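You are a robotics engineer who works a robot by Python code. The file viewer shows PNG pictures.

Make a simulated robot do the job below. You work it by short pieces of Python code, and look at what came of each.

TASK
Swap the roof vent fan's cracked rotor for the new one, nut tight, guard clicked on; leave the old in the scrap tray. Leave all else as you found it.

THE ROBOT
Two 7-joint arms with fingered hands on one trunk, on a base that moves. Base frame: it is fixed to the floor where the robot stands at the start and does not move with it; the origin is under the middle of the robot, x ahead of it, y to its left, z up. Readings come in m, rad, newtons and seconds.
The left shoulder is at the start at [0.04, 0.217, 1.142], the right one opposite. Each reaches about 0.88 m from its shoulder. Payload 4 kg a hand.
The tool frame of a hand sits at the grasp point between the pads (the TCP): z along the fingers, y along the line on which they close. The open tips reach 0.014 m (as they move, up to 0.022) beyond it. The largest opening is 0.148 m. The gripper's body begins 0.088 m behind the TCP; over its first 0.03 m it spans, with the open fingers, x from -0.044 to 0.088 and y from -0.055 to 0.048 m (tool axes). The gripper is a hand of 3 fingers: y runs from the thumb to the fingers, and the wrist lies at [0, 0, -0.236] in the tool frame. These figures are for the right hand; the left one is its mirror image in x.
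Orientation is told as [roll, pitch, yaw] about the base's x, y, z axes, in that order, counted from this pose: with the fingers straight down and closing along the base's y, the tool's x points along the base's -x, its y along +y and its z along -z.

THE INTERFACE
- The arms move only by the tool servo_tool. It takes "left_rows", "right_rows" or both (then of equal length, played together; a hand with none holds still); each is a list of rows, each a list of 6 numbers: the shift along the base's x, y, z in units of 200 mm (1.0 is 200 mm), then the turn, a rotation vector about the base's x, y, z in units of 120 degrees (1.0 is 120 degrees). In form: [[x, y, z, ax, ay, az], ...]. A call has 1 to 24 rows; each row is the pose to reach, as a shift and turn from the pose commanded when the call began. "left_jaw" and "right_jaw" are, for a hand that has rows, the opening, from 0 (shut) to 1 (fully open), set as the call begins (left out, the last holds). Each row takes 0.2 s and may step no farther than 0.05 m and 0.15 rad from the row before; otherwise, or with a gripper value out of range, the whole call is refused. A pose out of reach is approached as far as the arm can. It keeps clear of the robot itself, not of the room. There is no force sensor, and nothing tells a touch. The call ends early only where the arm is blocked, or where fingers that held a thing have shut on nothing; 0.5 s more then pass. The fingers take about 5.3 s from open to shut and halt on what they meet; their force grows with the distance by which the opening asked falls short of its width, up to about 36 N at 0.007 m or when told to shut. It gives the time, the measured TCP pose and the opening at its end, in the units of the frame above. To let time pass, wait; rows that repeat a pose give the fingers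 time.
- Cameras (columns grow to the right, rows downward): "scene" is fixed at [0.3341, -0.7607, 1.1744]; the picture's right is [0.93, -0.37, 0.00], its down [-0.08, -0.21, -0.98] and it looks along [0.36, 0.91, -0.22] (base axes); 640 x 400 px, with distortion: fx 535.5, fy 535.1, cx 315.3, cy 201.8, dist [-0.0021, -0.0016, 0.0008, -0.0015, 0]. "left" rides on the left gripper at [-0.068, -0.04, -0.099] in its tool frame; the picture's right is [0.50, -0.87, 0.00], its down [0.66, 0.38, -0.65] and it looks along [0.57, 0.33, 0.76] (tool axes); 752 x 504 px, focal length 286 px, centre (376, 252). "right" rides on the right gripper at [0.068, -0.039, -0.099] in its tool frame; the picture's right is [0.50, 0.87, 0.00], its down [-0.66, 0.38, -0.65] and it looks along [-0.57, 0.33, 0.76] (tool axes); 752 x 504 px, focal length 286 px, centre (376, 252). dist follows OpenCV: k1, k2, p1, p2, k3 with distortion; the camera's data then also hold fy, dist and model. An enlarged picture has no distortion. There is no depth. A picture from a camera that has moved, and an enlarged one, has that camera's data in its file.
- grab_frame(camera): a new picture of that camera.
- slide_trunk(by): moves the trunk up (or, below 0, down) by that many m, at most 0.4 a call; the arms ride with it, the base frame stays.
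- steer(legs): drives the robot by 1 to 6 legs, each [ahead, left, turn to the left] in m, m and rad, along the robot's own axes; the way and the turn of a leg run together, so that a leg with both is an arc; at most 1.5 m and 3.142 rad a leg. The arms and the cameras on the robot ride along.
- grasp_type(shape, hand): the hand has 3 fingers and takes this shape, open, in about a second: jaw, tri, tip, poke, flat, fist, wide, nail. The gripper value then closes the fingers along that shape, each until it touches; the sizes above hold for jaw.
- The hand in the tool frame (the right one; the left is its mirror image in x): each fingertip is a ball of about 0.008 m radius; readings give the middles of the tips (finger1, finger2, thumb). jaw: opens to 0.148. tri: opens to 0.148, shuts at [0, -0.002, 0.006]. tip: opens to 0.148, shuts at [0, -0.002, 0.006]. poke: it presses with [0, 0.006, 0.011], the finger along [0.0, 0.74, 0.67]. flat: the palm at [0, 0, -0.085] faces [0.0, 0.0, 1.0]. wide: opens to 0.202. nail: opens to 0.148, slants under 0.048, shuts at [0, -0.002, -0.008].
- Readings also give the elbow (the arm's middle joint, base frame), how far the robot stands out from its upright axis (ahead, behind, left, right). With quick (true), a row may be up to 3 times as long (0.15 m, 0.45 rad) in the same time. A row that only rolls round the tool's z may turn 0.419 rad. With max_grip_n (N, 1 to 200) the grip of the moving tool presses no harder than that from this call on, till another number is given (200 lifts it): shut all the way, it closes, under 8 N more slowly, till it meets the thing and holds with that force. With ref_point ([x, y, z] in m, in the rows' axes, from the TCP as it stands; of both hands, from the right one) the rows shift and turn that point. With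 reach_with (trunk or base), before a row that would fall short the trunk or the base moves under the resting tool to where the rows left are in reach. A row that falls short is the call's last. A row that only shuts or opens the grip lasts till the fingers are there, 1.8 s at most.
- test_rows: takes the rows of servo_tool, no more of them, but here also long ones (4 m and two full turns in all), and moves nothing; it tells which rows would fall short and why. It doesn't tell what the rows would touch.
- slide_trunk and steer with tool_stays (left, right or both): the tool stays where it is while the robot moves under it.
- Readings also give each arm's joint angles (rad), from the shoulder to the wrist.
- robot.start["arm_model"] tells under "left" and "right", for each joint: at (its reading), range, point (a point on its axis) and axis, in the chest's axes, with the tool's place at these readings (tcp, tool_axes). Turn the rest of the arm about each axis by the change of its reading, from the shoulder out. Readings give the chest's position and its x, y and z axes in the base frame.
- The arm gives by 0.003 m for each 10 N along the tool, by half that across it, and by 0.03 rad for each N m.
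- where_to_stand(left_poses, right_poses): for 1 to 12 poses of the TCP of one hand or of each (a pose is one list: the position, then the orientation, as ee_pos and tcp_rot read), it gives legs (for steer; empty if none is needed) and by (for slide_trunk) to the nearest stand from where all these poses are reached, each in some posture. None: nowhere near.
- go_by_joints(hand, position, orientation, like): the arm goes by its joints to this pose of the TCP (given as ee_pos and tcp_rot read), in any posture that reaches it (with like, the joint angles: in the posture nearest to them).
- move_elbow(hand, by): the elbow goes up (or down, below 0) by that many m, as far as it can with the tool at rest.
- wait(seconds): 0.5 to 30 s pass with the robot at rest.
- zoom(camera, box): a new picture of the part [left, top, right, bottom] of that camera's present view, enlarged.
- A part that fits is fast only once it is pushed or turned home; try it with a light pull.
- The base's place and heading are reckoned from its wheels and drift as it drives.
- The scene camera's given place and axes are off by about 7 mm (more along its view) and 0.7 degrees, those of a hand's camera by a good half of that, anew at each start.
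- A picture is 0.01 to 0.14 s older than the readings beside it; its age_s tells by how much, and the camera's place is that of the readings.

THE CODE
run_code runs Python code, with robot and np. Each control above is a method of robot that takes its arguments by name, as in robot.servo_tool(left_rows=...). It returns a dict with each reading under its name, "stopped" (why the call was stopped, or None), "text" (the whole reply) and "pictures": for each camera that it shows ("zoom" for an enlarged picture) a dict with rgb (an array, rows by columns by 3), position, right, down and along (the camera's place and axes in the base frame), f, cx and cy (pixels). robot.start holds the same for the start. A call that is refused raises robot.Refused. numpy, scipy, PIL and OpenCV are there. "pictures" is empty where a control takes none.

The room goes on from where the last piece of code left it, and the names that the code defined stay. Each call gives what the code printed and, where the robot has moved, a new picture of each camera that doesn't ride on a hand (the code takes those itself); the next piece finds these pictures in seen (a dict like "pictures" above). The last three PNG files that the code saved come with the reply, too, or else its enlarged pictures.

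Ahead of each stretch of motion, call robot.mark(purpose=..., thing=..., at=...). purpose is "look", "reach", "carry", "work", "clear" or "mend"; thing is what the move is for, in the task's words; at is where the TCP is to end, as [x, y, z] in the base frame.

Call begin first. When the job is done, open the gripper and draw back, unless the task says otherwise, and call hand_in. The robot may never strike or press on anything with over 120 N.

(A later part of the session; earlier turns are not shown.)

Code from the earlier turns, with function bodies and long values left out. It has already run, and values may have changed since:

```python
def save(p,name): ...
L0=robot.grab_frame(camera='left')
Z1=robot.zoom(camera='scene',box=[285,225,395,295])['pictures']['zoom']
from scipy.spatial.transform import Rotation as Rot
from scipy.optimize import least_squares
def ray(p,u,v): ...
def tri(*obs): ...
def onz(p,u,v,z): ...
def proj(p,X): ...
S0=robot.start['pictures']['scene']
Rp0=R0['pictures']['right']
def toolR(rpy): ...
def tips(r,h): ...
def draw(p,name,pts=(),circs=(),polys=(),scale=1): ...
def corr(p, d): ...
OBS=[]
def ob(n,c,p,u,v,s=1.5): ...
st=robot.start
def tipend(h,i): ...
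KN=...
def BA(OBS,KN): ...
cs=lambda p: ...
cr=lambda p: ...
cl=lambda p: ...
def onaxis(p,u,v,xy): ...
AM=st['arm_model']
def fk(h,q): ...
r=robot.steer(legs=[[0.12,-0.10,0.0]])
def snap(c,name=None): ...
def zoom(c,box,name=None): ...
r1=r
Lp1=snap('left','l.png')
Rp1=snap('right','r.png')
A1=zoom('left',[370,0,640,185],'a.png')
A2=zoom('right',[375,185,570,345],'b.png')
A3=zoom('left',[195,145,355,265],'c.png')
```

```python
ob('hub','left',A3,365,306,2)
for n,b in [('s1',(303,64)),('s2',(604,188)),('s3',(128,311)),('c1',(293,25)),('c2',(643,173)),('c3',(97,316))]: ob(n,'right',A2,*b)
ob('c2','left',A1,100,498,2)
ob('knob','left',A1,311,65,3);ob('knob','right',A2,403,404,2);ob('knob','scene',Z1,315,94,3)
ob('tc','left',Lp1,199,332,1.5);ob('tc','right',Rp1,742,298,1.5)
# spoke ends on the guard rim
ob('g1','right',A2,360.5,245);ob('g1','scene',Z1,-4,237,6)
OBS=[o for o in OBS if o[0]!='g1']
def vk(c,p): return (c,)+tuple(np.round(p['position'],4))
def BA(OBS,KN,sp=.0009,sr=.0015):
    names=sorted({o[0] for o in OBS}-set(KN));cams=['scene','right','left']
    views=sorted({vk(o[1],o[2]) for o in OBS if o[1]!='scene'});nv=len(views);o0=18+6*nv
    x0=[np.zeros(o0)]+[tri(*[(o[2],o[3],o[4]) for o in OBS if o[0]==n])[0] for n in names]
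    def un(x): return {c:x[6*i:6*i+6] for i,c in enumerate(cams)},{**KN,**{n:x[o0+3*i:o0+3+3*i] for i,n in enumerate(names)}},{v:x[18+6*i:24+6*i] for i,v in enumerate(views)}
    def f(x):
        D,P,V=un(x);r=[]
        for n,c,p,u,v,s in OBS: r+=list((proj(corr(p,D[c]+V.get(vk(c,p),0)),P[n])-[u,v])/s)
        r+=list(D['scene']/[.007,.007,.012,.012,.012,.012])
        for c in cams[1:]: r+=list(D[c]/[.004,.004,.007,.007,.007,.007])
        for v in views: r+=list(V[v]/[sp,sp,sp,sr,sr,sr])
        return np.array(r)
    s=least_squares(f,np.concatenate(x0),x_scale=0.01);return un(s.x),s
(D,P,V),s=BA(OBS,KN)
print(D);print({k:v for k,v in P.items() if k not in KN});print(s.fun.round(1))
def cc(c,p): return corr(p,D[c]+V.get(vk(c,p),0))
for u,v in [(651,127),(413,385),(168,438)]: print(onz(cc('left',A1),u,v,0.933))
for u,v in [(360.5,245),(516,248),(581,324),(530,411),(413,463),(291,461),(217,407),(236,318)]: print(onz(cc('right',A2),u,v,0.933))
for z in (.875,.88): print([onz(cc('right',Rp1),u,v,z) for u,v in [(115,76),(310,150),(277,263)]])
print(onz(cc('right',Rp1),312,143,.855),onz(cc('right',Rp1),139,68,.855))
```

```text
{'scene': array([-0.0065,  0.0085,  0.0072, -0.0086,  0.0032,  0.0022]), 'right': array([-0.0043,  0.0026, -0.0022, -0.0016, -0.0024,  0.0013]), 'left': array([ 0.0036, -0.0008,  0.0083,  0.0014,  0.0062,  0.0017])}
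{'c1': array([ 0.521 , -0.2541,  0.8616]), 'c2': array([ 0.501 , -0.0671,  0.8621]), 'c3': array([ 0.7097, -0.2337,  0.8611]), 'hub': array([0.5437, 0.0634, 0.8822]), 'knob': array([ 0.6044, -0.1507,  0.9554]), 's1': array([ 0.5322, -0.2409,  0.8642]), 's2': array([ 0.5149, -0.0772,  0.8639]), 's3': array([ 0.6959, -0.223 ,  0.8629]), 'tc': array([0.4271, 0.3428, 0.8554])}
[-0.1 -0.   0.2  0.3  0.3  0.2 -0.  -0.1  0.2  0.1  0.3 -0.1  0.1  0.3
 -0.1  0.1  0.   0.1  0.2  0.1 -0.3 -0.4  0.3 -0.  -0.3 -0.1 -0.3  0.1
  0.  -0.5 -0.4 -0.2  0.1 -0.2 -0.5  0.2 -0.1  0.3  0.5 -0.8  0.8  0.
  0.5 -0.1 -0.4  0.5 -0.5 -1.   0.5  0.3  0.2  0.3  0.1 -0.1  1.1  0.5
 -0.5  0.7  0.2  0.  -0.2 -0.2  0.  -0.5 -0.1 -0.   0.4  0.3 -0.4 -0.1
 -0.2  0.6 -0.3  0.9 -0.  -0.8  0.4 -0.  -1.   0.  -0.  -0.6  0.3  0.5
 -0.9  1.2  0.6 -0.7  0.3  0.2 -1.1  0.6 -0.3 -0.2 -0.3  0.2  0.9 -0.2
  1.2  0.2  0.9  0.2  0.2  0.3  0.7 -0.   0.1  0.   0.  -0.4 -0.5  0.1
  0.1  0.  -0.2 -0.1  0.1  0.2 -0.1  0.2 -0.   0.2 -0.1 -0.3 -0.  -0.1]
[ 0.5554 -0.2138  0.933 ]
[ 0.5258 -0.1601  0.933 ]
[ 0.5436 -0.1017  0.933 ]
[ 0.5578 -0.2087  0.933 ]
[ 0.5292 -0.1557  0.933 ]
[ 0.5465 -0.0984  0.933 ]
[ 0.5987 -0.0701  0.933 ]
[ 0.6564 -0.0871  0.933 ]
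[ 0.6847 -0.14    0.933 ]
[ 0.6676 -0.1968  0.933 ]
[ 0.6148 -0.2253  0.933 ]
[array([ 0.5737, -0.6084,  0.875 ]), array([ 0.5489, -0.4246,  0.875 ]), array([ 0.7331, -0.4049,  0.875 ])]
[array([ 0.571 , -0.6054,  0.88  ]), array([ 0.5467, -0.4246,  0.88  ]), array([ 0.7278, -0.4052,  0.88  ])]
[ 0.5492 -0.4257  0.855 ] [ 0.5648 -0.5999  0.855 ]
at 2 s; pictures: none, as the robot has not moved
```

```python
CMD={h:[np.array(r1[h+'_ee_pos']),Rot.identity()] for h in('left','right')}
CMD['left'][0]=np.array([0.572,-0.0722,1.0353]);CMD['right'][0]=np.array([0.4737,-0.3805,1.083])
LOG=[]
def path(p0,pts,n=None,step=0.035,blend=0.03):
    W=[np.array(p0,float)]+[np.array(p,float) for p in pts];Q=[W[0]]
    for i in range(1,len(W)-1):
        a,b,c=W[i-1],W[i],W[i+1];la,lc=np.linalg.norm(a-b),np.linalg.norm(c-b)
        d=min(blend,la*.49,lc*.49);A=b+(a-b)*d/la;C=b+(c-b)*d/lc
        Q+=[(1-t)**2*A+2*t*(1-t)*b+t*t*C for t in np.linspace(0,1,10)]
    Q=np.array(Q+[W[-1]]);sl=np.r_[0,np.cumsum(np.linalg.norm(np.diff(Q,axis=0),axis=1))]
    if n is None: n=int(min(24,max(2,np.ceil(sl[-1]*1.35/step))))
    t=np.arange(1,n+1)/n;e=0.3*t+0.7*(3*t*t-2*t**3)
    return np.stack([np.interp(e*sl[-1],sl,Q[:,k]) for k in range(3)],1),e
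def mkrows(h,pts,rot=(0,0,0),n=None,step=0.035,blend=0.03,rspan=(0,1)):
    X,e=path(CMD[h][0],pts,n,step,blend)
    t=np.arange(1,len(X)+1)/len(X);t=np.clip((t-rspan[0])/(rspan[1]-rspan[0]),0,1);er=0.6*t+0.4*(3*t*t-2*t**3)
    return [list(map(float,np.r_[(x-CMD[h][0])/0.2,np.array(rot)*k/np.radians(120)])) for x,k in zip(X,er)]
def play(show=True,**kw):
    r=robot.servo_tool(**kw)
    for h in('left','right'):
        rows=kw.get(h+'_rows')
        if rows:
            CMD[h][0]=CMD[h][0]+np.array(rows[-1][:3])*0.2
            CMD[h][1]=Rot.from_rotvec(np.array(rows[-1][3:])*np.radians(120))*CMD[h][1]
            err=np.array(r[h+'_ee_pos'])-CMD[h][0];er=(Rot.from_euler('xyz',r[h+'_tcp_rot'])*CMD[h][1].inv()).as_rotvec()
            LOG.append((h,CMD[h][0].copy(),err,er,r))
            if show: print(h,'t',r['time'],'cmd',CMD[h][0],'err mm',(err*1000).round(1),'rot',r[h+'_tcp_rot'],'rerr',er.round(3),'w',r[h+'_grip_width'],'\n   q',r[h+'_joint angles'],'tips',r[h+'_fingertips'],'chest',r['chest position'])
    if r['stopped']: print('STOPPED',r['stopped'],r['text'])
    return r
def go(h,pts,jaw=None,grip=None,show=True,**kw):
    a={h+'_rows':mkrows(h,pts,**kw)}
    if jaw is not None: a[h+'_jaw']=jaw/0.148
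    if grip is not None: a['max_grip_n']=grip
    return play(show=show,**a)
rows=mkrows('left',[[0.605,-0.150,1.01],[0.605,-0.150,0.98]],n=12)
print(robot.test_rows(left_rows=rows)['text'])
robot.mark(purpose='reach',thing='guard',at=[0.605,-0.150,0.951])
r=play(left_rows=rows,left_jaw=0.05/0.148);print(r['text'])
```

```text
every row is in reach
left fingertips at the last pose, as now bent (base frame): [[0.674, -0.108, 0.975], [0.532, -0.108, 0.975], [0.603, -0.231, 0.975]]
left t 5.8 cmd [ 0.605 -0.15   0.98 ] err mm [-0.5  1.1  2. ] rot [0.003, 0.002, 0.001] rerr [0.003 0.002 0.001] w 0.049 
   q [1.77, 0.091, -1.607, 1.484, -1.99, 1.911, -0.798] tips [[-0.0277, 0.0156, 0.0052], [0.0287, 0.0162, 0.0054], [0.0007, -0.0329, 0.0058]] chest [0.1264, -0.1002, 1.1408]
time: 5.8
left_ee_pos: [0.6045, -0.1489, 0.982]
left_tcp_rot: [0.003, 0.002, 0.001]
left_grip_width: 0.049
left_shape: jaw
left_fingertips: [[-0.0277, 0.0156, 0.0052], [0.0287, 0.0162, 0.0054], [0.0007, -0.0329, 0.0058]]
left_joint angles: [1.77, 0.091, -1.607, 1.484, -1.99, 1.911, -0.798]
left_elbow: [0.5205, 0.1169, 1.2118]
right_ee_pos: [0.4745, -0.3814, 1.0836]
right_tcp_rot: [0.002, 0.0, -0.003]
right_grip_width: 0.1478
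right_shape: jaw
right_fingertips: [[0.0717, 0.0412, 0.0053], [-0.0709, 0.0404, 0.0063], [-0.0002, -0.0825, 0.0061]]
right_joint angles: [1.803, 1.014, -1.189, 2.164, -2.161, 2.573, 1.794]
right_elbow: [0.3666, -0.6117, 1.2008]
left joints allow a turn about the tool's z of: [2.269, -4.189]
trunk travel left (down, up): [-0.313, 0.193]
robot x, y, heading: [0.1189, -0.0991, -0.002]
stands out: [0.579, 0.276, 0.283, 0.586]
chest position: [0.1264, -0.1002, 1.1408]
chest axes: [[1.0, -0.0007, -0.0044], [0.0007, 1.0, 0.0017], [0.0044, -0.0017, 1.0]]
at 6 s; pictures: scene
```

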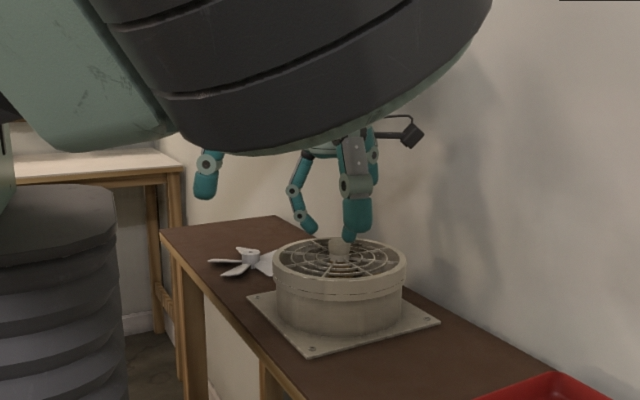

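```python
r2=r
Lp2=snap('left');Rp2=snap('right')
B1=zoom('right',[400,240,580,400]);B2=zoom('left',[250,110,500,330])
def circ(c,rad,n=40): return np.array([[c[0]+rad*np.cos(a),c[1]+rad*np.sin(a),c[2]] for a in np.linspace(0,2*np.pi,n)])
T=tips(r,'left')
save(Lp2,'a.png')
draw(cc('right',B1),'b.png',list(T)+[P['knob']],[(t,.008) for t in T],scale=1.5)
draw(cc('left',B2),'c.png',list(T)+[P['knob']],[(t,.008) for t in T],scale=1.5)
print(Lp2['position'])
```

```text
[ 0.6731 -0.1875  1.0794]
at 6 s; pictures: a.png, b.png, c.png
```

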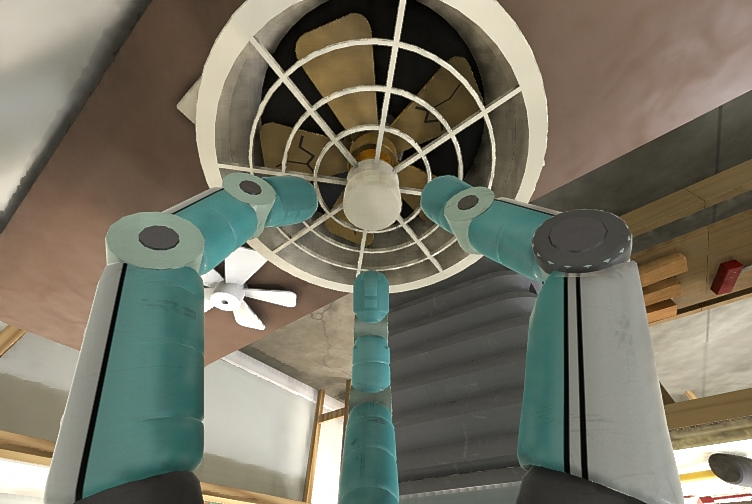

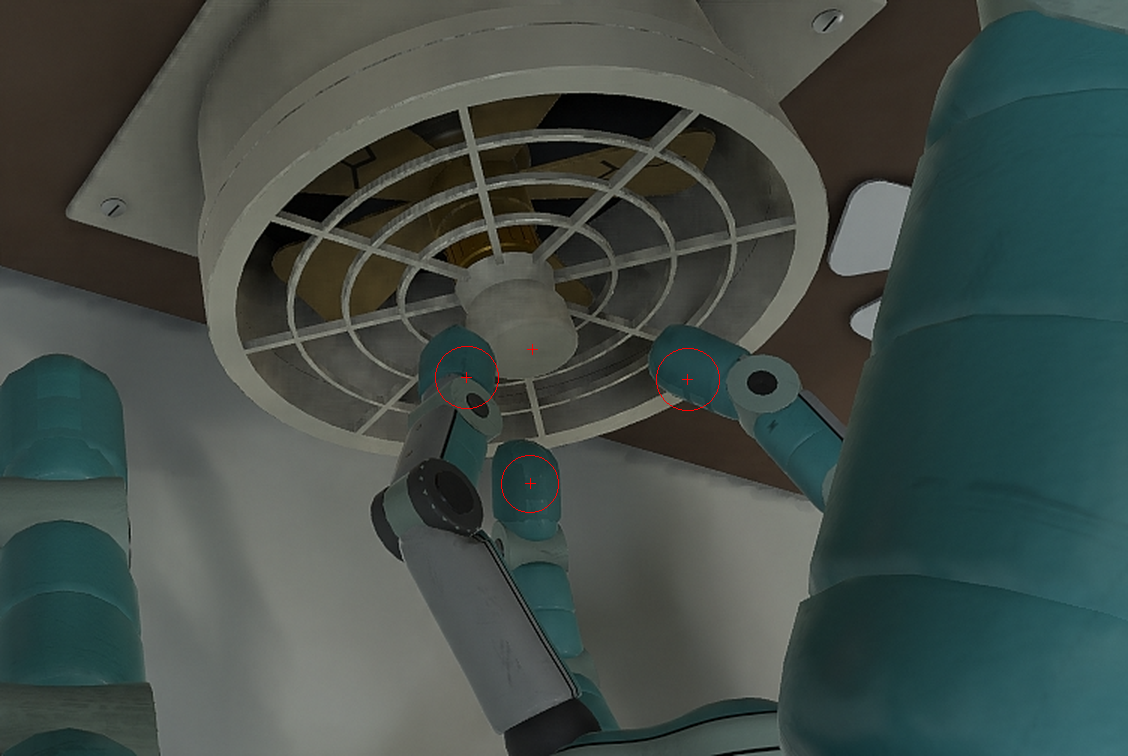

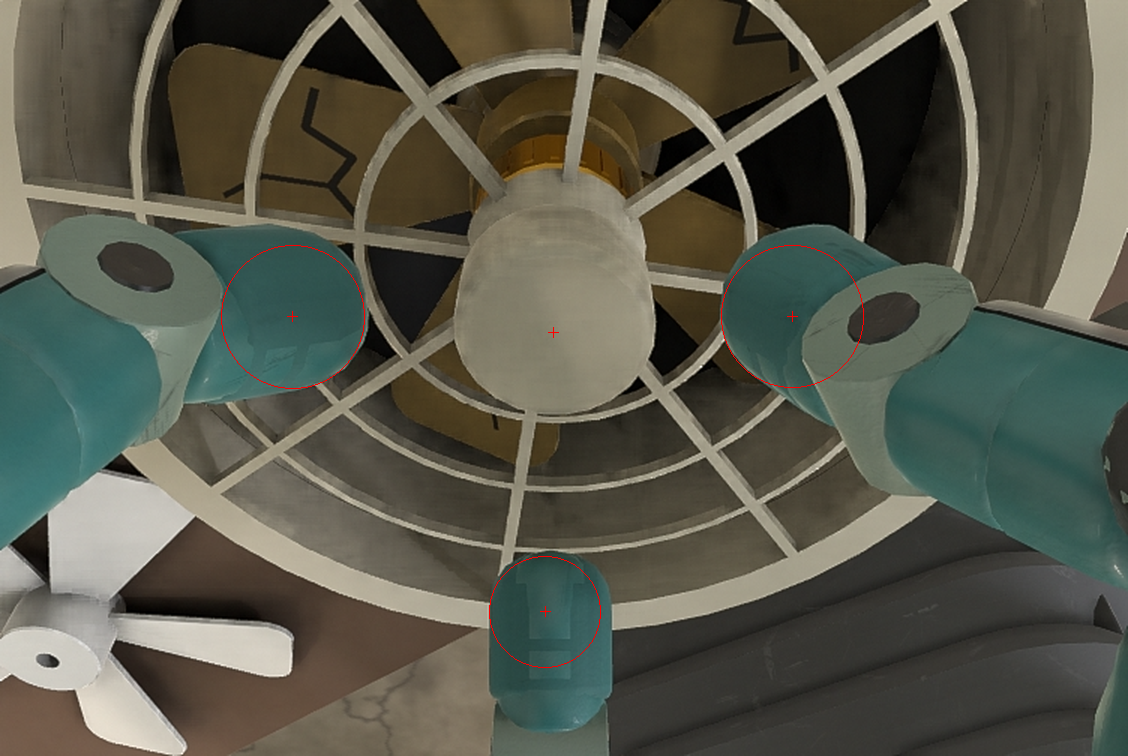

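```python
CMD['left'][0]+=np.array([0,0.001,0.0005])
r=go('left',[[0.6047,-0.1503,0.951]],jaw=0.04,n=4)
r=play(left_rows=[[0]*6],left_jaw=0.0)
r3=r
B3=zoom('right',[400,240,580,400],'a.png');B4=zoom('left',[250,110,500,330],'b.png');Lp3=snap('left','c.png')
```

```text
left t 7.3 cmd [ 0.6047 -0.1503  0.951 ] err mm [ 0.  -0.7 12.7] rot [-0.003, -0.003, 0.002] rerr [-0.003 -0.003  0.002] w 0.0384 
   q [1.737, 0.087, -1.62, 1.484, -2.009, 1.876, -0.777] tips [[-0.0243, 0.0139, 0.0061], [0.0103, 0.0066, -0.0034], [0.0001, -0.0281, 0.0059]] chest [0.1219, -0.0995, 1.1415]
left t 9.4 cmd [ 0.6047 -0.1503  0.951 ] err mm [ 5.6 -4.1  5.1] rot [-0.008, -0.017, -0.008] rerr [-0.008 -0.017 -0.008] w 0.0159 
   q [1.728, 0.089, -1.621, 1.492, -2.021, 1.859, -0.771] tips [[-0.0089, 0.0149, 0.0016], [-0.0124, -0.0074, -0.0135], [-0.0006, -0.0139, 0.0031]] chest [0.1272, -0.1025, 1.1419]
at 9 s; pictures: scene, a.png, b.png, c.png
```

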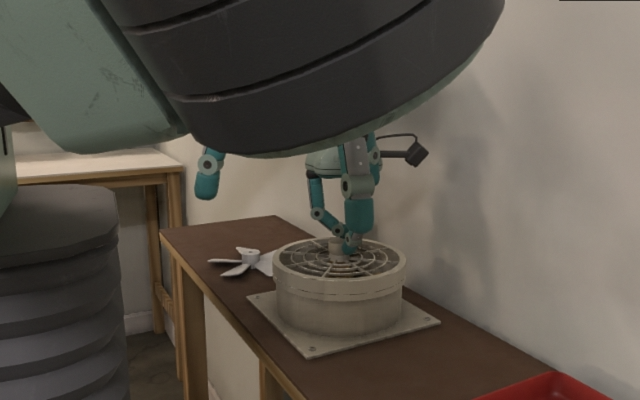

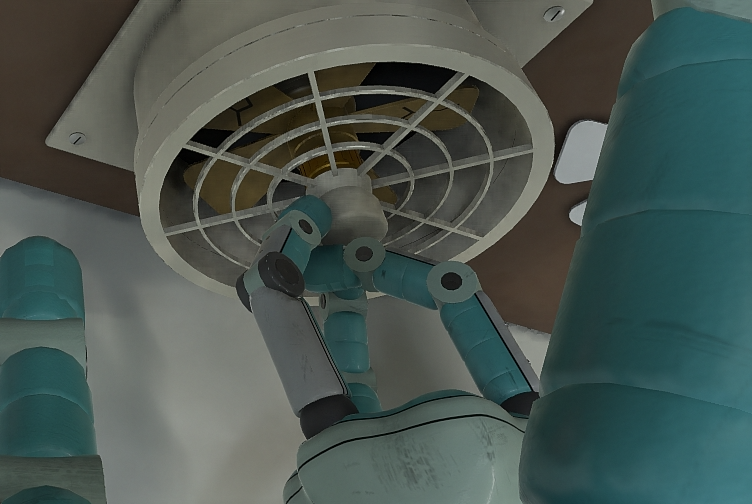

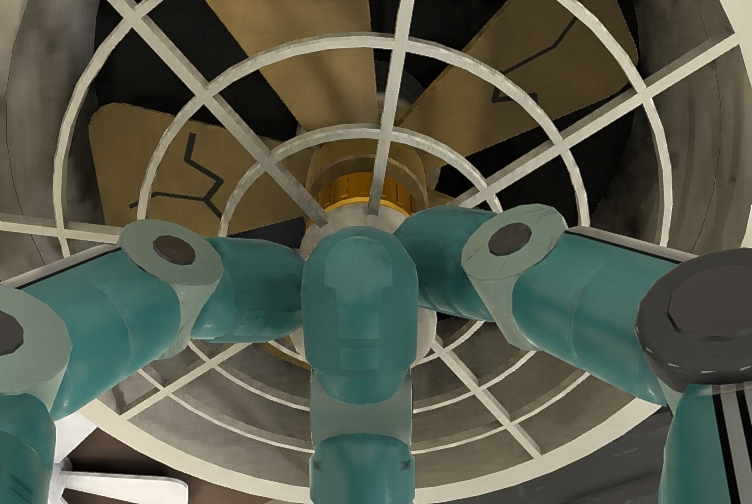

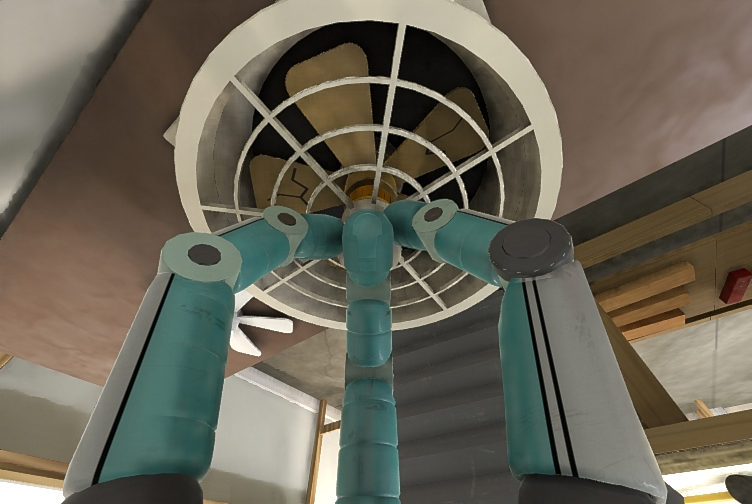

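```python
from scipy.ndimage import map_coordinates, gaussian_filter
def edgepts(p,c,rad,angs,win=6,sign=0,thr=6,chan=None,ax=None):
    g=np.asarray(p['rgb']).astype(float);g=g.mean(2) if chan is None else g@np.array(chan);g=gaussian_filter(g,0.7);out=[]
    for a in angs:
        e=np.array([np.cos(a),np.sin(a),0]);t=np.array([-np.sin(a),np.cos(a),0])
        q=proj(p,c+rad*e);tt=proj(p,c+rad*e+1e-4*t)-q;nn=np.array([tt[1],-tt[0]]);nn/=np.linalg.norm(nn)
        if nn@(proj(p,c+rad*1.01*e)-q)<0: nn=-nn
        ss=np.arange(-win,win+.01,.25);X=q+ss[:,None]*nn
        if X.min()<1 or X[:,0].max()>g.shape[1]-2 or X[:,1].max()>g.shape[0]-2: continue
        v=map_coordinates(g,[X[:,1]-.5,X[:,0]-.5],order=1);dv=np.gradient(v)*4;dv=np.abs(dv) if sign==0 else sign*dv
        dv=gaussian_filter(dv,2);k=dv.argmax()
        if dv[k]>thr and 0<k<len(ss)-1: out.append(X[k])
    return np.array(out)
def fitcirc(sets,c0,r0,fixz=False,fixr=False):
    def f(x):
        r=[]
        for p,E in sets:
            for u,v in E: r.append(np.linalg.norm(onz(p,u,v,c0[2] if fixz else x[2])[:2]-x[:2])-(r0 if fixr else x[3]))
        return np.array(r)*1000
    s=least_squares(f,np.r_[c0,r0],loss='cauchy',f_scale=0.3,x_scale=.001);return s.x,np.median(np.abs(s.fun)),len(s.fun)
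an=np.linspace(0,2*np.pi,120,endpoint=False);c0=np.array([0.605,-0.15,0.934]);sets=[]
for n,c,p,w in [('Lp1','left',Lp1,6),('Lp2','left',Lp2,6),('Lp3','left',Lp3,7),('A2','right',A2,9),('B3','right',B3,9)]:
    q=corr(p,D[c]);E=edgepts(q,c0,0.087,an,win=w,sign=-1,thr=3);sets.append((q,E))
    print(n,fitcirc([(q,E)],c0,0.0868,fixr=True),fitcirc([(q,E)],c0,0.0868,fixz=True))
print(fitcirc(sets,c0,0.087))
for rr in (r2,LOG[-2][4],r3):
    x,Rm,_=fk('left',rr['left_joint angles']);print(np.array(rr['chest position'])+np.array(rr['chest axes']).T@x,x,rr['left_ee_pos'],rr['chest axes'][2],rr['robot x, y, heading'])
zoom('scene',[290,180,400,290],'a.png')
```

```text
Lp1 (array([ 0.6054, -0.1505,  0.9358,  0.0868]), np.float64(0.09372270977552055), 62) (array([ 0.6051, -0.1509,  0.934 ,  0.0876]), np.float64(0.09533967408429517), 62)
Lp2 (array([ 0.6041, -0.1509,  0.935 ,  0.0868]), np.float64(0.1013416682914825), 80) (array([ 0.6037, -0.1506,  0.934 ,  0.0875]), np.float64(0.10158809441106198), 80)
Lp3 (array([ 0.6054, -0.1498,  0.9354,  0.0868]), np.float64(0.09330901074171283), 94) (array([ 0.6046, -0.1493,  0.934 ,  0.0878]), np.float64(0.09370988765051991), 94)
A2 (array([ 0.606 , -0.1487,  0.9334,  0.0868]), np.float64(0.16986765792251224), 120) (array([ 0.6055, -0.1493,  0.934 ,  0.0866]), np.float64(0.1684541994973962), 120)
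B3 (array([ 0.6076, -0.1489,  0.934 ,  0.0868]), np.float64(0.15984138881783294), 101) (array([ 0.6076, -0.1489,  2.06  ,  0.0868]), np.float64(0.16129254420550743), 101)
(array([ 0.6046, -0.1508,  0.9354,  0.0863]), np.float64(0.5027512791151989), 457)
[ 0.6005 -0.1469  0.9831] [ 0.4749 -0.0466 -0.1555] [0.6045, -0.1489, 0.982] [0.0044, -0.0017, 1.0] [0.1189, -0.0991, -0.002]
[ 0.5997 -0.149   0.9662] [ 0.4783 -0.0493 -0.1741] [0.6047, -0.151, 0.9637] [0.0025, -0.0012, 1.0] [0.1189, -0.0991, -0.002]
[ 0.6062 -0.1531  0.9603] [ 0.4802 -0.0506 -0.1785] [0.6103, -0.1544, 0.9561] [0.0061, -0.003, 1.0] [0.1192, -0.0992, -0.003]
at 9 s; pictures: a.png
```

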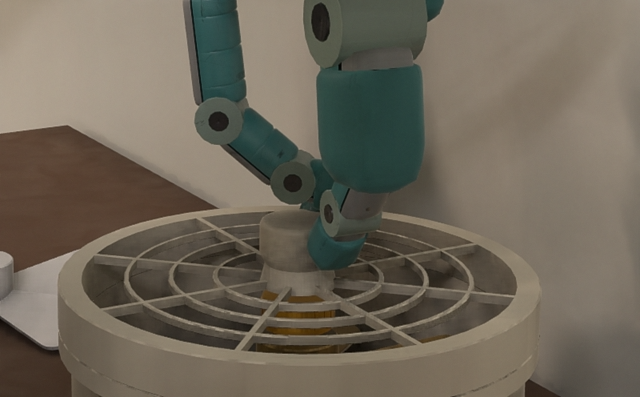

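```python
robot.mark(purpose='mend',thing='guard',at=[0.605,-0.150,0.952])
r=go('left',[[0.6047,-0.1503,0.976]],jaw=0.058,n=7)
print(r['left_fingertips'])
ft=np.array(r['left_fingertips'])
if np.hypot(ft[:,0],ft[:,1]).min()>0.034:
    r=go('left',[[0.6047,-0.1503,0.953]],n=7)
B3=zoom('right',[400,240,580,400],'a.png');B4=zoom('left',[250,110,500,330],'b.png');zoom('scene',[290,180,400,290],'c.png')
```

```text
left t 11.3 cmd [ 0.6047 -0.1503  0.976 ] err mm [-2.2  0.3  0.3] rot [0.002, 0.001, -0.001] rerr [ 0.002  0.001 -0.001] w 0.0576 
   q [1.765, 0.091, -1.614, 1.489, -1.988, 1.897, -0.787] tips [[-0.0321, 0.0184, 0.0062], [0.0316, 0.0177, 0.006], [-0.0008, -0.0371, 0.0056]] chest [0.124, -0.1003, 1.1414]
[[-0.0321, 0.0184, 0.0062], [0.0316, 0.0177, 0.006], [-0.0008, -0.0371, 0.0056]]
left t 12.9 cmd [ 0.6047 -0.1503  0.953 ] err mm [-1.6 -0.5  6.3] rot [0.003, -0.002, 0.001] rerr [ 0.003 -0.002  0.001] w 0.0587 
   q [1.723, 0.089, -1.609, 1.494, -2.032, 1.894, -0.777] tips [[-0.0321, 0.0184, 0.0062], [0.0316, 0.0177, 0.006], [-0.0008, -0.0371, 0.0056]] chest [0.1234, -0.1014, 1.1416]
at 13 s; pictures: scene, a.png, b.png, c.png
```

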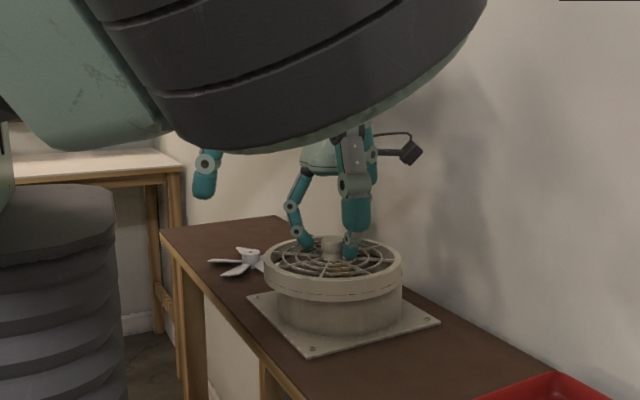

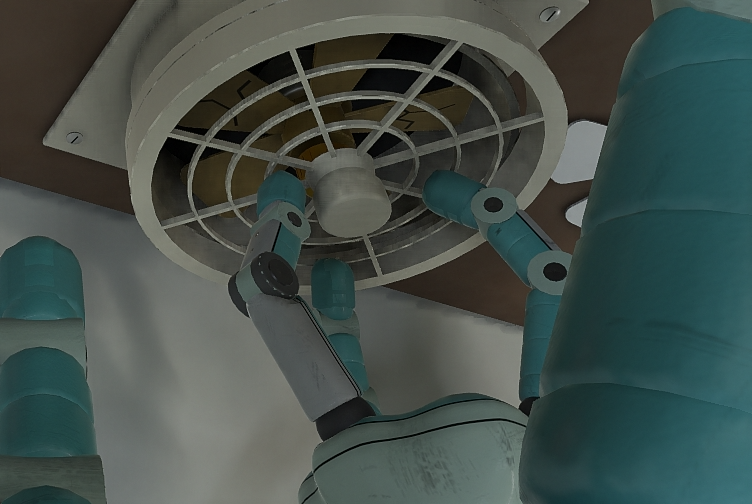

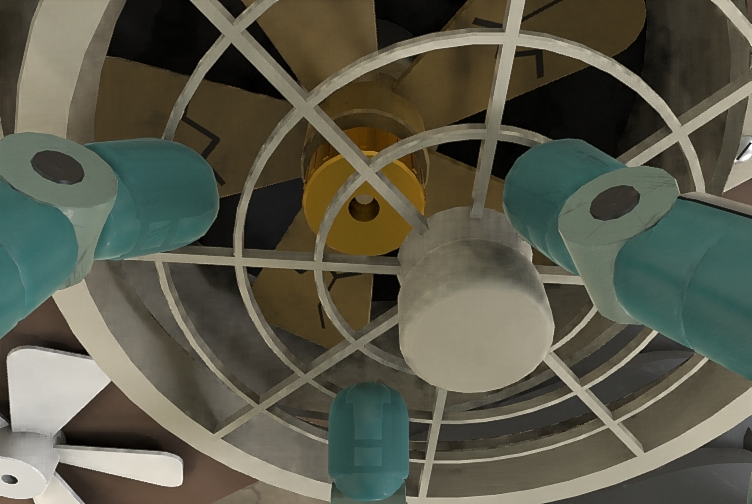

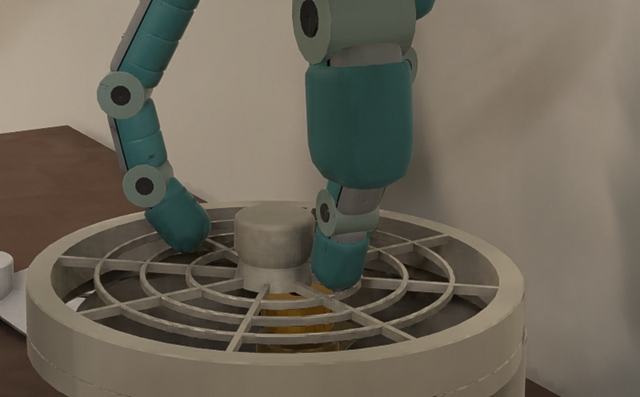

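```python
r4=r
Lp4=snap('left','a.png');C1=zoom('scene',[250,215,420,320],'b.png');C2=zoom('scene',[290,180,400,290])
kn=tri((corr(B3,D['right']),354,216),(corr(B4,D['left']),478,338),(cs(C2),274,214));print(kn)
kn2=tri((corr(B4,D['left']),478,338),(cs(C2),274,214));print(kn2)
c0=kn[0]-[0,0,0.021]
for n,q,w in [('Lp4',corr(Lp4,D['left']),7),('B3',corr(B3,D['right']),9)]:
    E=edgepts(q,c0,0.087,an,win=w,sign=-1,thr=3)
    print(n,fitcirc([(q,E)],c0,0.0868,fixr=True))
draw(cs(C1),'b.png',[kn[0]],polys=[circ(c0,.0868)],scale=1.5)
draw(corr(Lp4,D['left']),'a.png',[kn[0]],polys=[circ(c0,.0868)],scale=1.5)
print(tips(r,'left'))
```

```text
(array([ 0.5897, -0.1658,  0.9643]), [0.0015, 0.0008, 0.0008])
(array([ 0.5892, -0.1649,  0.9643]), [0.0, 0.0])
Lp4 (array([ 0.5884, -0.1645,  0.9433,  0.0868]), np.float64(0.08667661487716388), 74)
B3 (array([ 0.591 , -0.1651,  0.9422,  0.0868]), np.float64(0.2069926314236109), 100)
[[ 0.6352 -0.1323  0.9532]
 [ 0.5715 -0.1331  0.9533]
 [ 0.6039 -0.1879  0.9536]]
at 13 s; pictures: b.png, a.png
```

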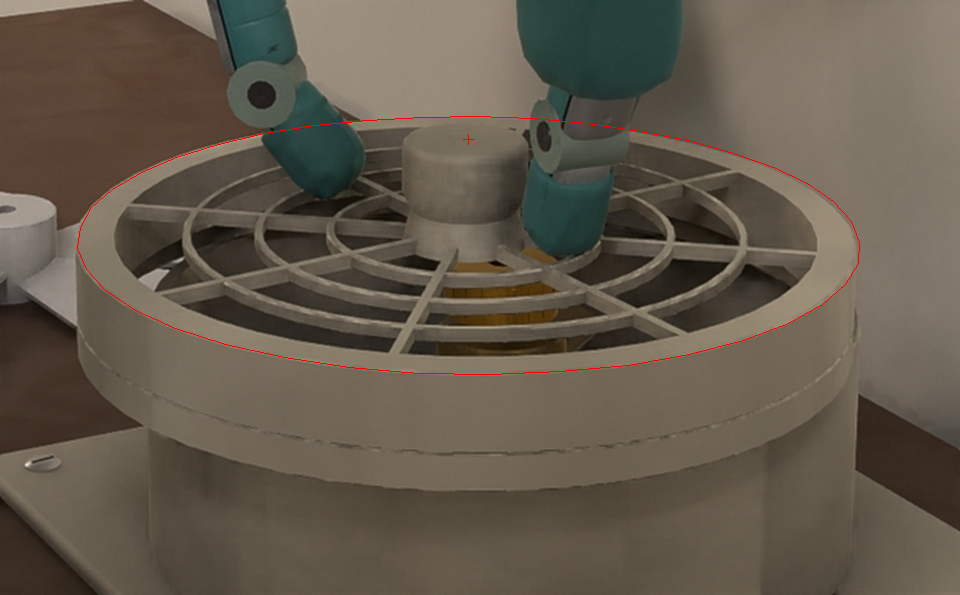

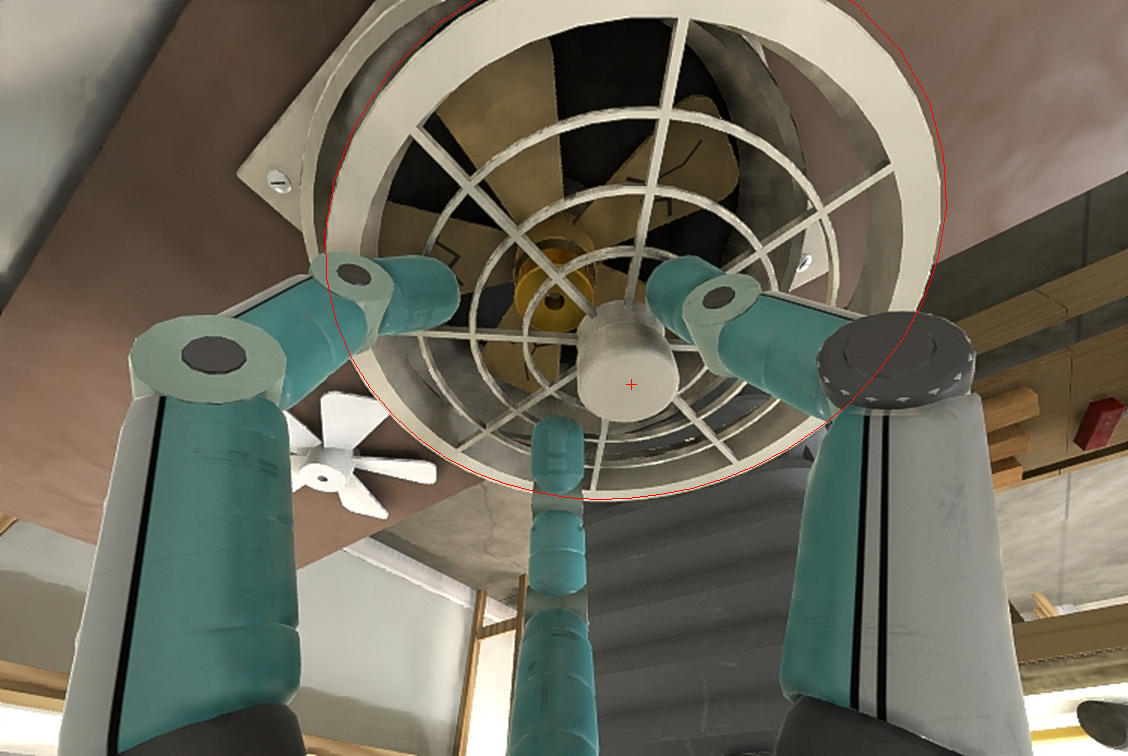

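```python
robot.mark(purpose='mend',thing='guard',at=[0.589,-0.165,0.962])
c=CMD['left'][0].copy()
def rowsabs(h,X,rots=None):
    return [list(map(float,np.r_[(np.array(x)-CMD[h][0])/0.2,(np.array(rots[i]) if rots is not None else np.zeros(3))/np.radians(120)])) for i,x in enumerate(X)]
X=[[c[0],c[1],0.959],[c[0],c[1],0.964]]+list(path([c[0],c[1],0.964],[[0.590,-0.1648,0.9625]],n=5)[0])
r=play(left_rows=rowsabs('left',X))
Lp5=snap('left');q=corr(Lp5,D['left']);E=edgepts(q,c0,0.087,an,win=7,sign=-1,thr=3);print(fitcirc([(q,E)],c0,0.0868,fixr=True),Lp5['position'])
draw(q,'a.png',[kn[0]],polys=[circ(c0,.0868)],scale=1.5);B3=zoom('right',[400,240,580,400],'b.png');zoom('scene',[290,180,400,290],'c.png')
```

```text
left t 14.6 cmd [ 0.59   -0.1648  0.9625] err mm [-0.5  0.7  2.3] rot [0.003, 0.0, 0.001] rerr [0.003 0.    0.001] w 0.0584 
   q [1.73, 0.061, -1.599, 1.517, -2.025, 1.899, -0.728] tips [[-0.0321, 0.0184, 0.0062], [0.0316, 0.0177, 0.006], [-0.0008, -0.0371, 0.0056]] chest [0.1252, -0.1017, 1.1422]
(array([ 0.5896, -0.1652,  0.9436,  0.0868]), np.float64(1.2134446720171999), 43) [ 0.6596 -0.2034  1.0617]
at 15 s; pictures: scene, a.png, b.png, c.png
```

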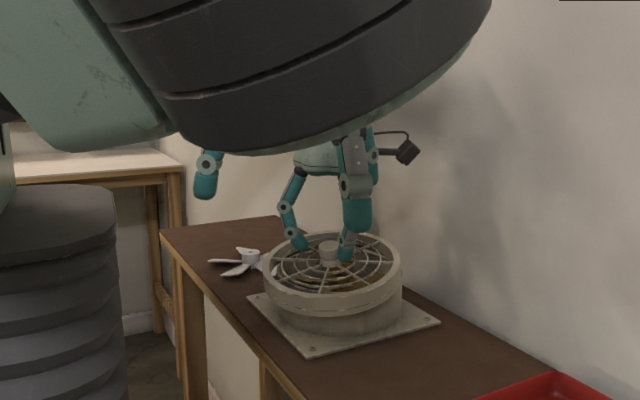

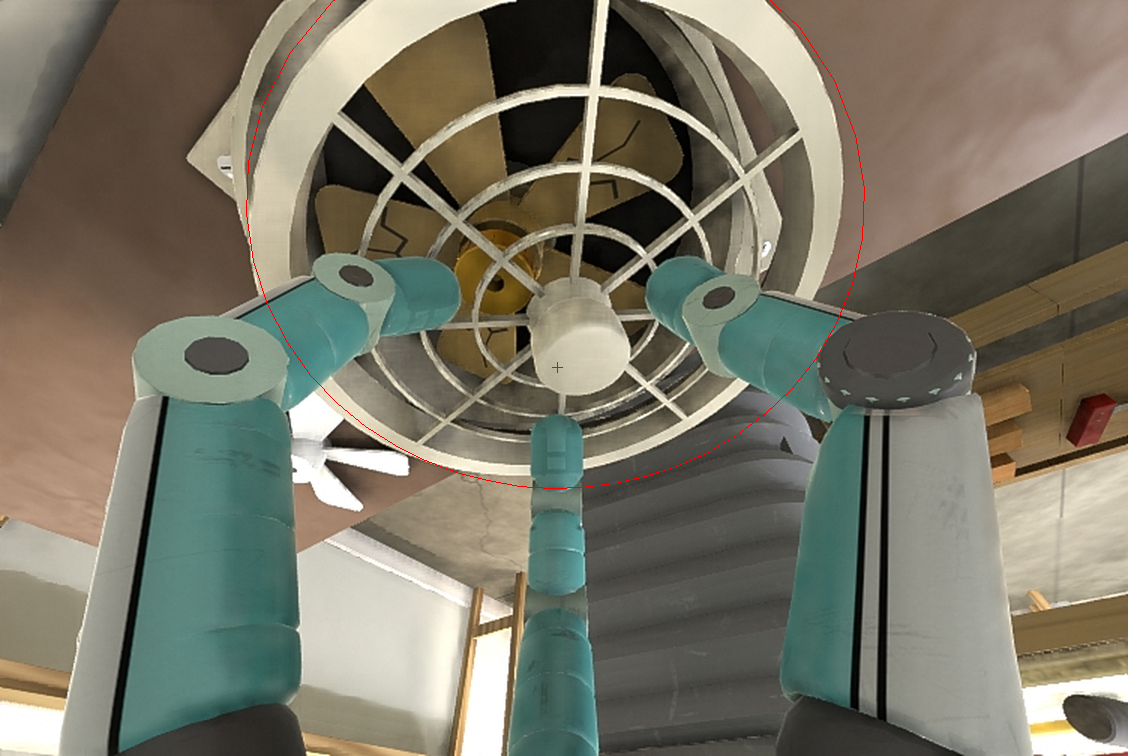

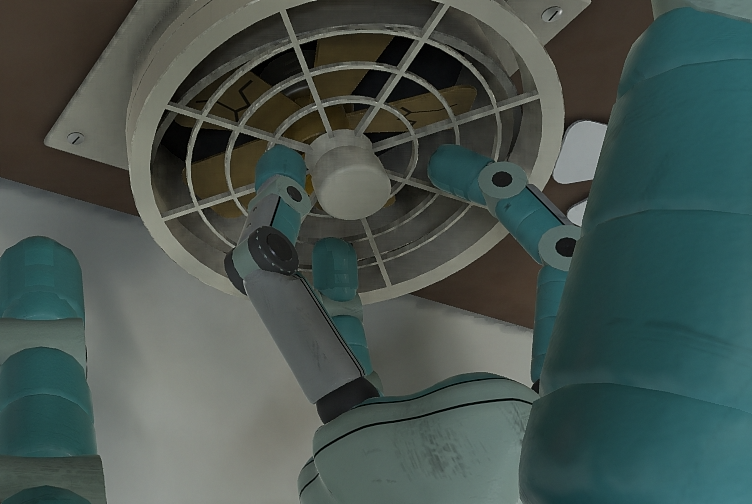

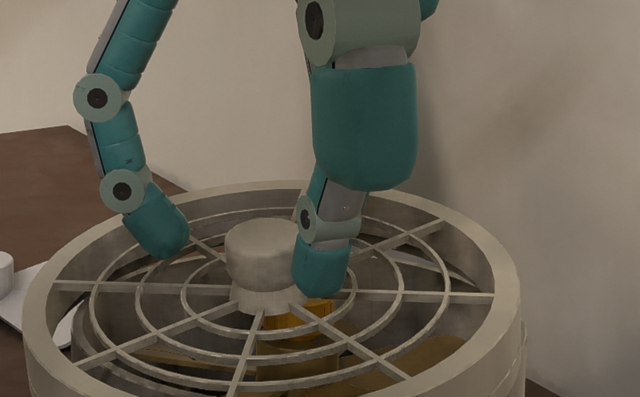

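```python
C3=zoom('scene',[290,180,400,290])
def gpt(x,a,rad=0.078,h=0): return x[:3]+Rot.from_rotvec(x[3:6]).apply([rad*np.cos(np.radians(a)),rad*np.sin(np.radians(a)),h])
qL,qR,qS=corr(Lp5,D['left']),corr(B3,D['right']),cs(C3)
go_=[(qR,282,9,-129),(qR,443,5,-174),(qR,538,96,141),(qR,387,287,51),(qR,163,218,-39),(qR,167,104,-84),(qR,354,198,None),
 (qL,335/1.5,116/1.5,6),(qL,801/1.5,135/1.5,-84),(qL,686/1.5,418/1.5,-174),(qL,419/1.5,443/1.5,96),(qL,583/1.5,359/1.5,None),
 (qS,493,294,-39),(qS,444,219,6),(qS,54,283,141),(qS,75,365,-174),(qS,262,235,None)]
def fitg(obs):
    f=lambda x:np.concatenate([np.cross((gpt(x,a) if a is not None else gpt(x,0,0,.021))-ray(q,u,v)[0],ray(q,u,v)[1])*1000 for q,u,v,a in obs])
    s=least_squares(f,[.59,-.165,.94,0,0,0],x_scale=.01);return s.x,np.abs(s.fun).max()
for sub in (go_,go_[:7],go_[7:12],go_[12:]):
    x,e=fitg(sub);print(x,e,gpt(x,0,0,.021),gpt(x,0,0,.018))
xg=fitg(go_[7:])[0];print(xg,gpt(xg,0,0,.018))
```

```text
[ 0.5861 -0.1686  0.9384  0.1179 -0.1415  0.0862] 1.2529538838574814 [ 0.5833 -0.1712  0.9591] [ 0.5837 -0.1708  0.9561]
[ 0.5878 -0.1666  0.9363  0.1304 -0.1443  0.0851] 1.067289625962864 [ 0.5849 -0.1694  0.9569] [ 0.5853 -0.169   0.954 ]
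[ 0.5865 -0.1687  0.9384  0.1126 -0.1346  0.0917] 0.8486232407377697 [ 0.5838 -0.1712  0.9591] [ 0.5842 -0.1708  0.9561]
[ 0.5858 -0.1681  0.9385  0.1069 -0.1453  0.0775] 0.48814632653185197 [ 0.5828 -0.1704  0.9592] [ 0.5832 -0.1701  0.9563]
[ 0.586  -0.1685  0.9385  0.1108 -0.1399  0.0898] [ 0.5836 -0.1706  0.9562]
at 15 s; pictures: 050_zoom.png
```

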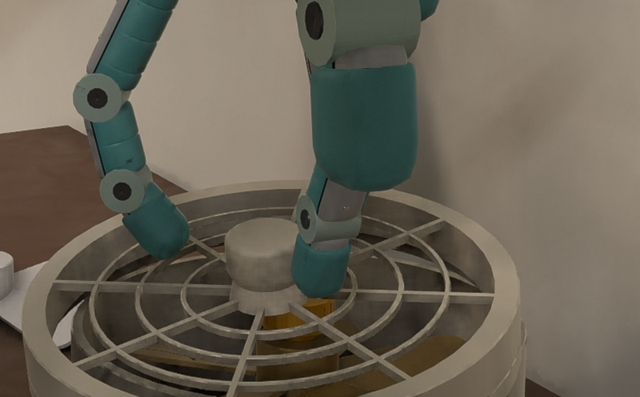

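```python
robot.mark(purpose='mend',thing='guard',at=[0.584,-0.171,0.956])
r=go('left',[[0.5843,-0.1708,0.955]],rot=(0.117,-0.136,0),n=6)
ft=np.array(r['left_fingertips'])
if np.hypot(ft[:,0],ft[:,1]).min()>0.034 and np.abs(LOG[-1][2]).max()<0.004:
    r=play(left_rows=[[0]*6],left_jaw=0.0,max_grip_n=25)
Lp6=snap('left','a.png');B3=zoom('right',[400,240,580,400],'b.png');zoom('scene',[250,180,420,320],'c.png')
```

```text
left t 16.2 cmd [ 0.5843 -0.1708  0.955 ] err mm [-2.1 -0.8  1.2] rot [0.12, -0.133, -0.008] rerr [0.002 0.003 0.   ] w 0.0583 
   q [1.78, -0.017, -1.676, 1.578, -2.119, 1.923, -0.613] tips [[-0.0321, 0.0184, 0.0062], [0.0316, 0.0177, 0.006], [-0.0008, -0.0371, 0.0056]] chest [0.125, -0.102, 1.1422]
left t 18.6 cmd [ 0.5843 -0.1708  0.955 ] err mm [-1.4 -0.8  0.3] rot [0.12, -0.131, -0.008] rerr [0.002 0.005 0.   ] w 0.0271 
   q [1.778, -0.017, -1.676, 1.578, -2.119, 1.923, -0.613] tips [[-0.0163, 0.0091, 0.0047], [0.0145, 0.0087, 0.0053], [0.0005, -0.0192, 0.0044]] chest [0.1252, -0.1018, 1.1422]
at 19 s; pictures: scene, a.png, b.png, c.png
```

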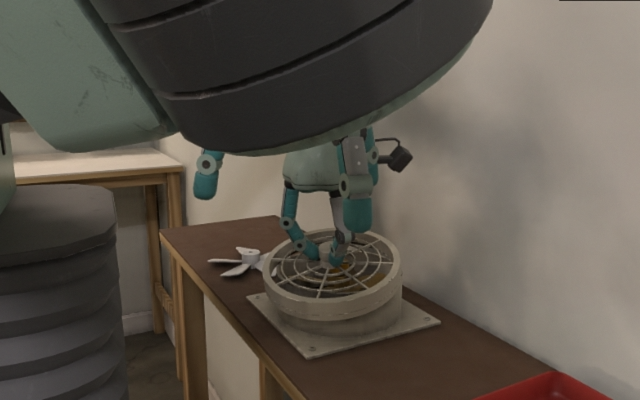

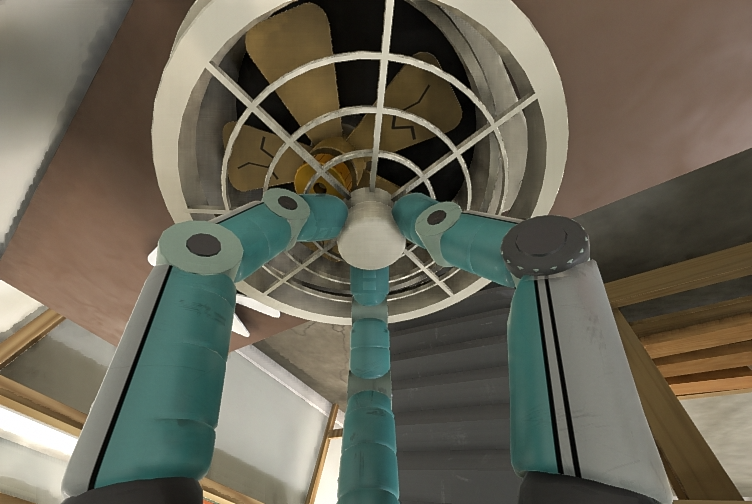

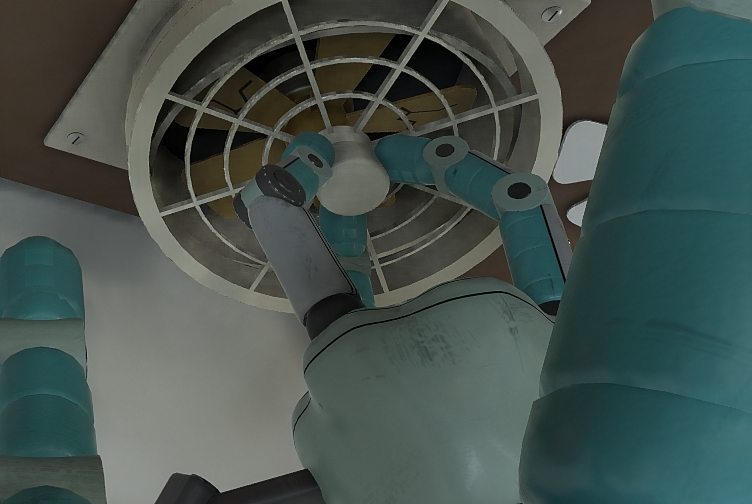

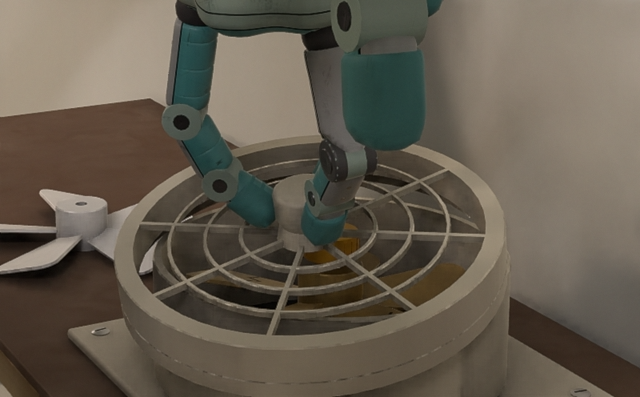

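```python
robot.mark(purpose='carry',thing='guard',at=[0.562,0.25,0.899])
rows=mkrows('left',[[0.577,-0.176,1.02],[0.563,0.249,1.0],[0.563,0.249,0.92]],rot=(-0.117,0.136,0),n=22,blend=0.035,rspan=(0.12,0.5))
print(robot.test_rows(left_rows=rows)['text'])
r=play(left_rows=rows)
r7=r
Lp7=snap('left','a.png');E1=zoom('right',[400,220,560,345],'b.png');E2=zoom('scene',[265,235,415,330],'c.png')
```

```text
every row is in reach
left fingertips at the last pose, as now bent (base frame): [[0.577, 0.258, 0.916], [0.546, 0.258, 0.916], [0.561, 0.23, 0.917]]
left t 24.5 cmd [0.563 0.249 0.92 ] err mm [-1.6  0.6  0.3] rot [-0.001, 0.004, 0.003] rerr [-0.001  0.004  0.003] w 0.027 
   q [1.791, 1.108, -1.806, 1.939, -2.063, 1.812, -1.318] tips [[-0.0163, 0.0091, 0.0047], [0.0145, 0.0087, 0.0053], [0.0005, -0.0192, 0.0044]] chest [0.1239, -0.1003, 1.1404]
at 24 s; pictures: scene, a.png, b.png, c.png
```

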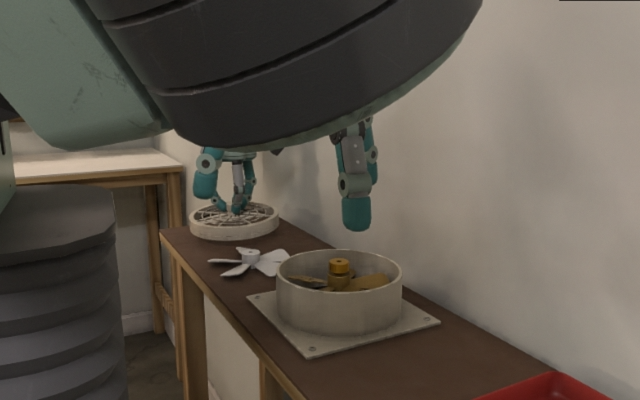

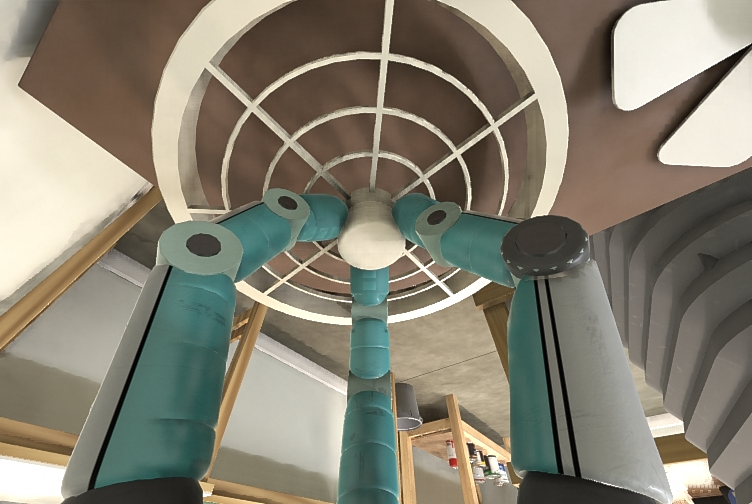

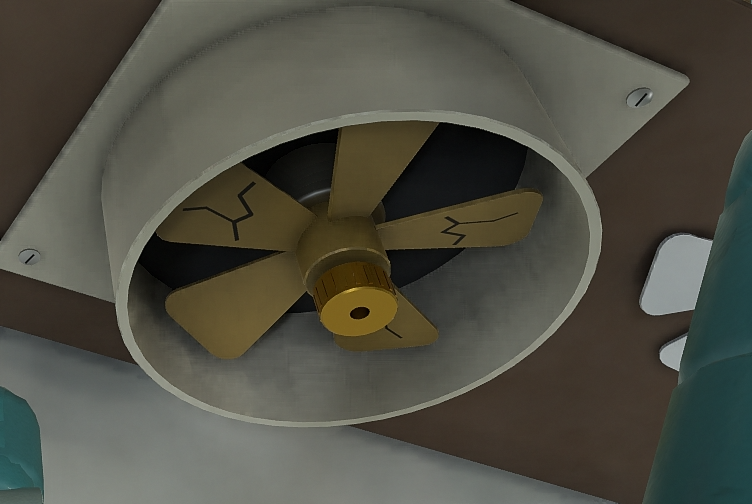

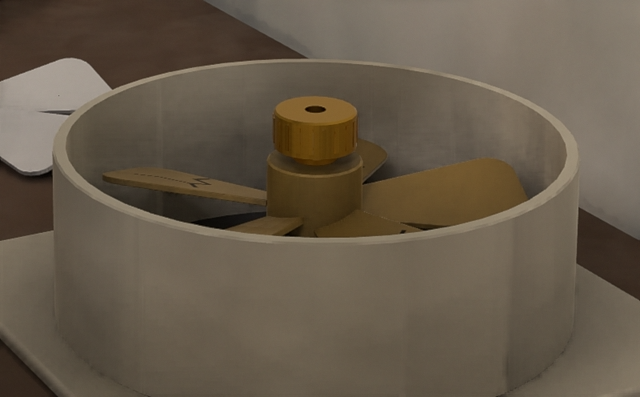

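```python
def fitcirc3(sets,c0,r0):
    def f(x):
        nn=np.array([x[3],x[4],1.]);r=[]
        for p,E in sets:
            for u,v in E:
                o,d=ray(p,u,v);X=o+d*((x[:3]-o)@nn)/(d@nn);r.append(np.linalg.norm(X-x[:3])-r0)
        return np.array(r)*1000
    s=least_squares(f,np.r_[c0,0,0],loss='cauchy',f_scale=0.3,x_scale=[.001]*3+[.01]*2);return s.x,np.median(np.abs(s.fun)),len(s.fun)
q=corr(Lp7,D['left']);c0=np.array([0.562,0.2495,0.904]);E=edgepts(q,c0,0.0868,an,win=10,sign=-1,thr=4)
print(fitcirc3([(q,E)],c0,0.0868),Lp7['position'])
print('table corner',tri((q,17,85),(cs(S0),274,215)),onz(q,17,85,.856))
E3=zoom('scene',[290,235,390,300],'a.png')
FC=np.array([0.605,-0.150])
print('nut hole',tri((cs(E2),315.5,109),(cr(E1),360,313),(corr(B4,D['left']),364,209)))
for n,u,v in [('nut top c',315.5,109),('nut L top',273,111),('nut R top',358,111),('nut L low',273,145),('hub top L',267,161),('hub top R',363,161),('rim L',52,148),('rim R',580,152)]:
    print(n,np.round(onaxis(cs(E2),u,v,FC),4))
E4=zoom('scene',[170,180,300,260],'b.png')
```

```text
(array([ 0.5609,  0.2494,  0.9024, -0.0414, -0.0469]), np.float64(0.07435408570342222), 80) [0.6306 0.2111 1.0199]
table corner (array([0.6826, 0.3734, 0.8561]), [0.0012, 0.0012]) [0.6838 0.3732 0.856 ]
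nut hole (array([ 0.6051, -0.1504,  0.9289]), [0.0003, 0.0007, 0.001])
nut top c [ 0.9285 -0.0005]
nut L top [0.9277 0.0128]
nut R top [ 0.9281 -0.0137]
nut L low [0.9164 0.0128]
hub top L [0.9111 0.0147]
hub top R [ 0.9116 -0.0155]
rim L [0.9181 0.082 ]
rim R [ 0.9194 -0.0825]
at 24 s; pictures: a.png, b.png
```

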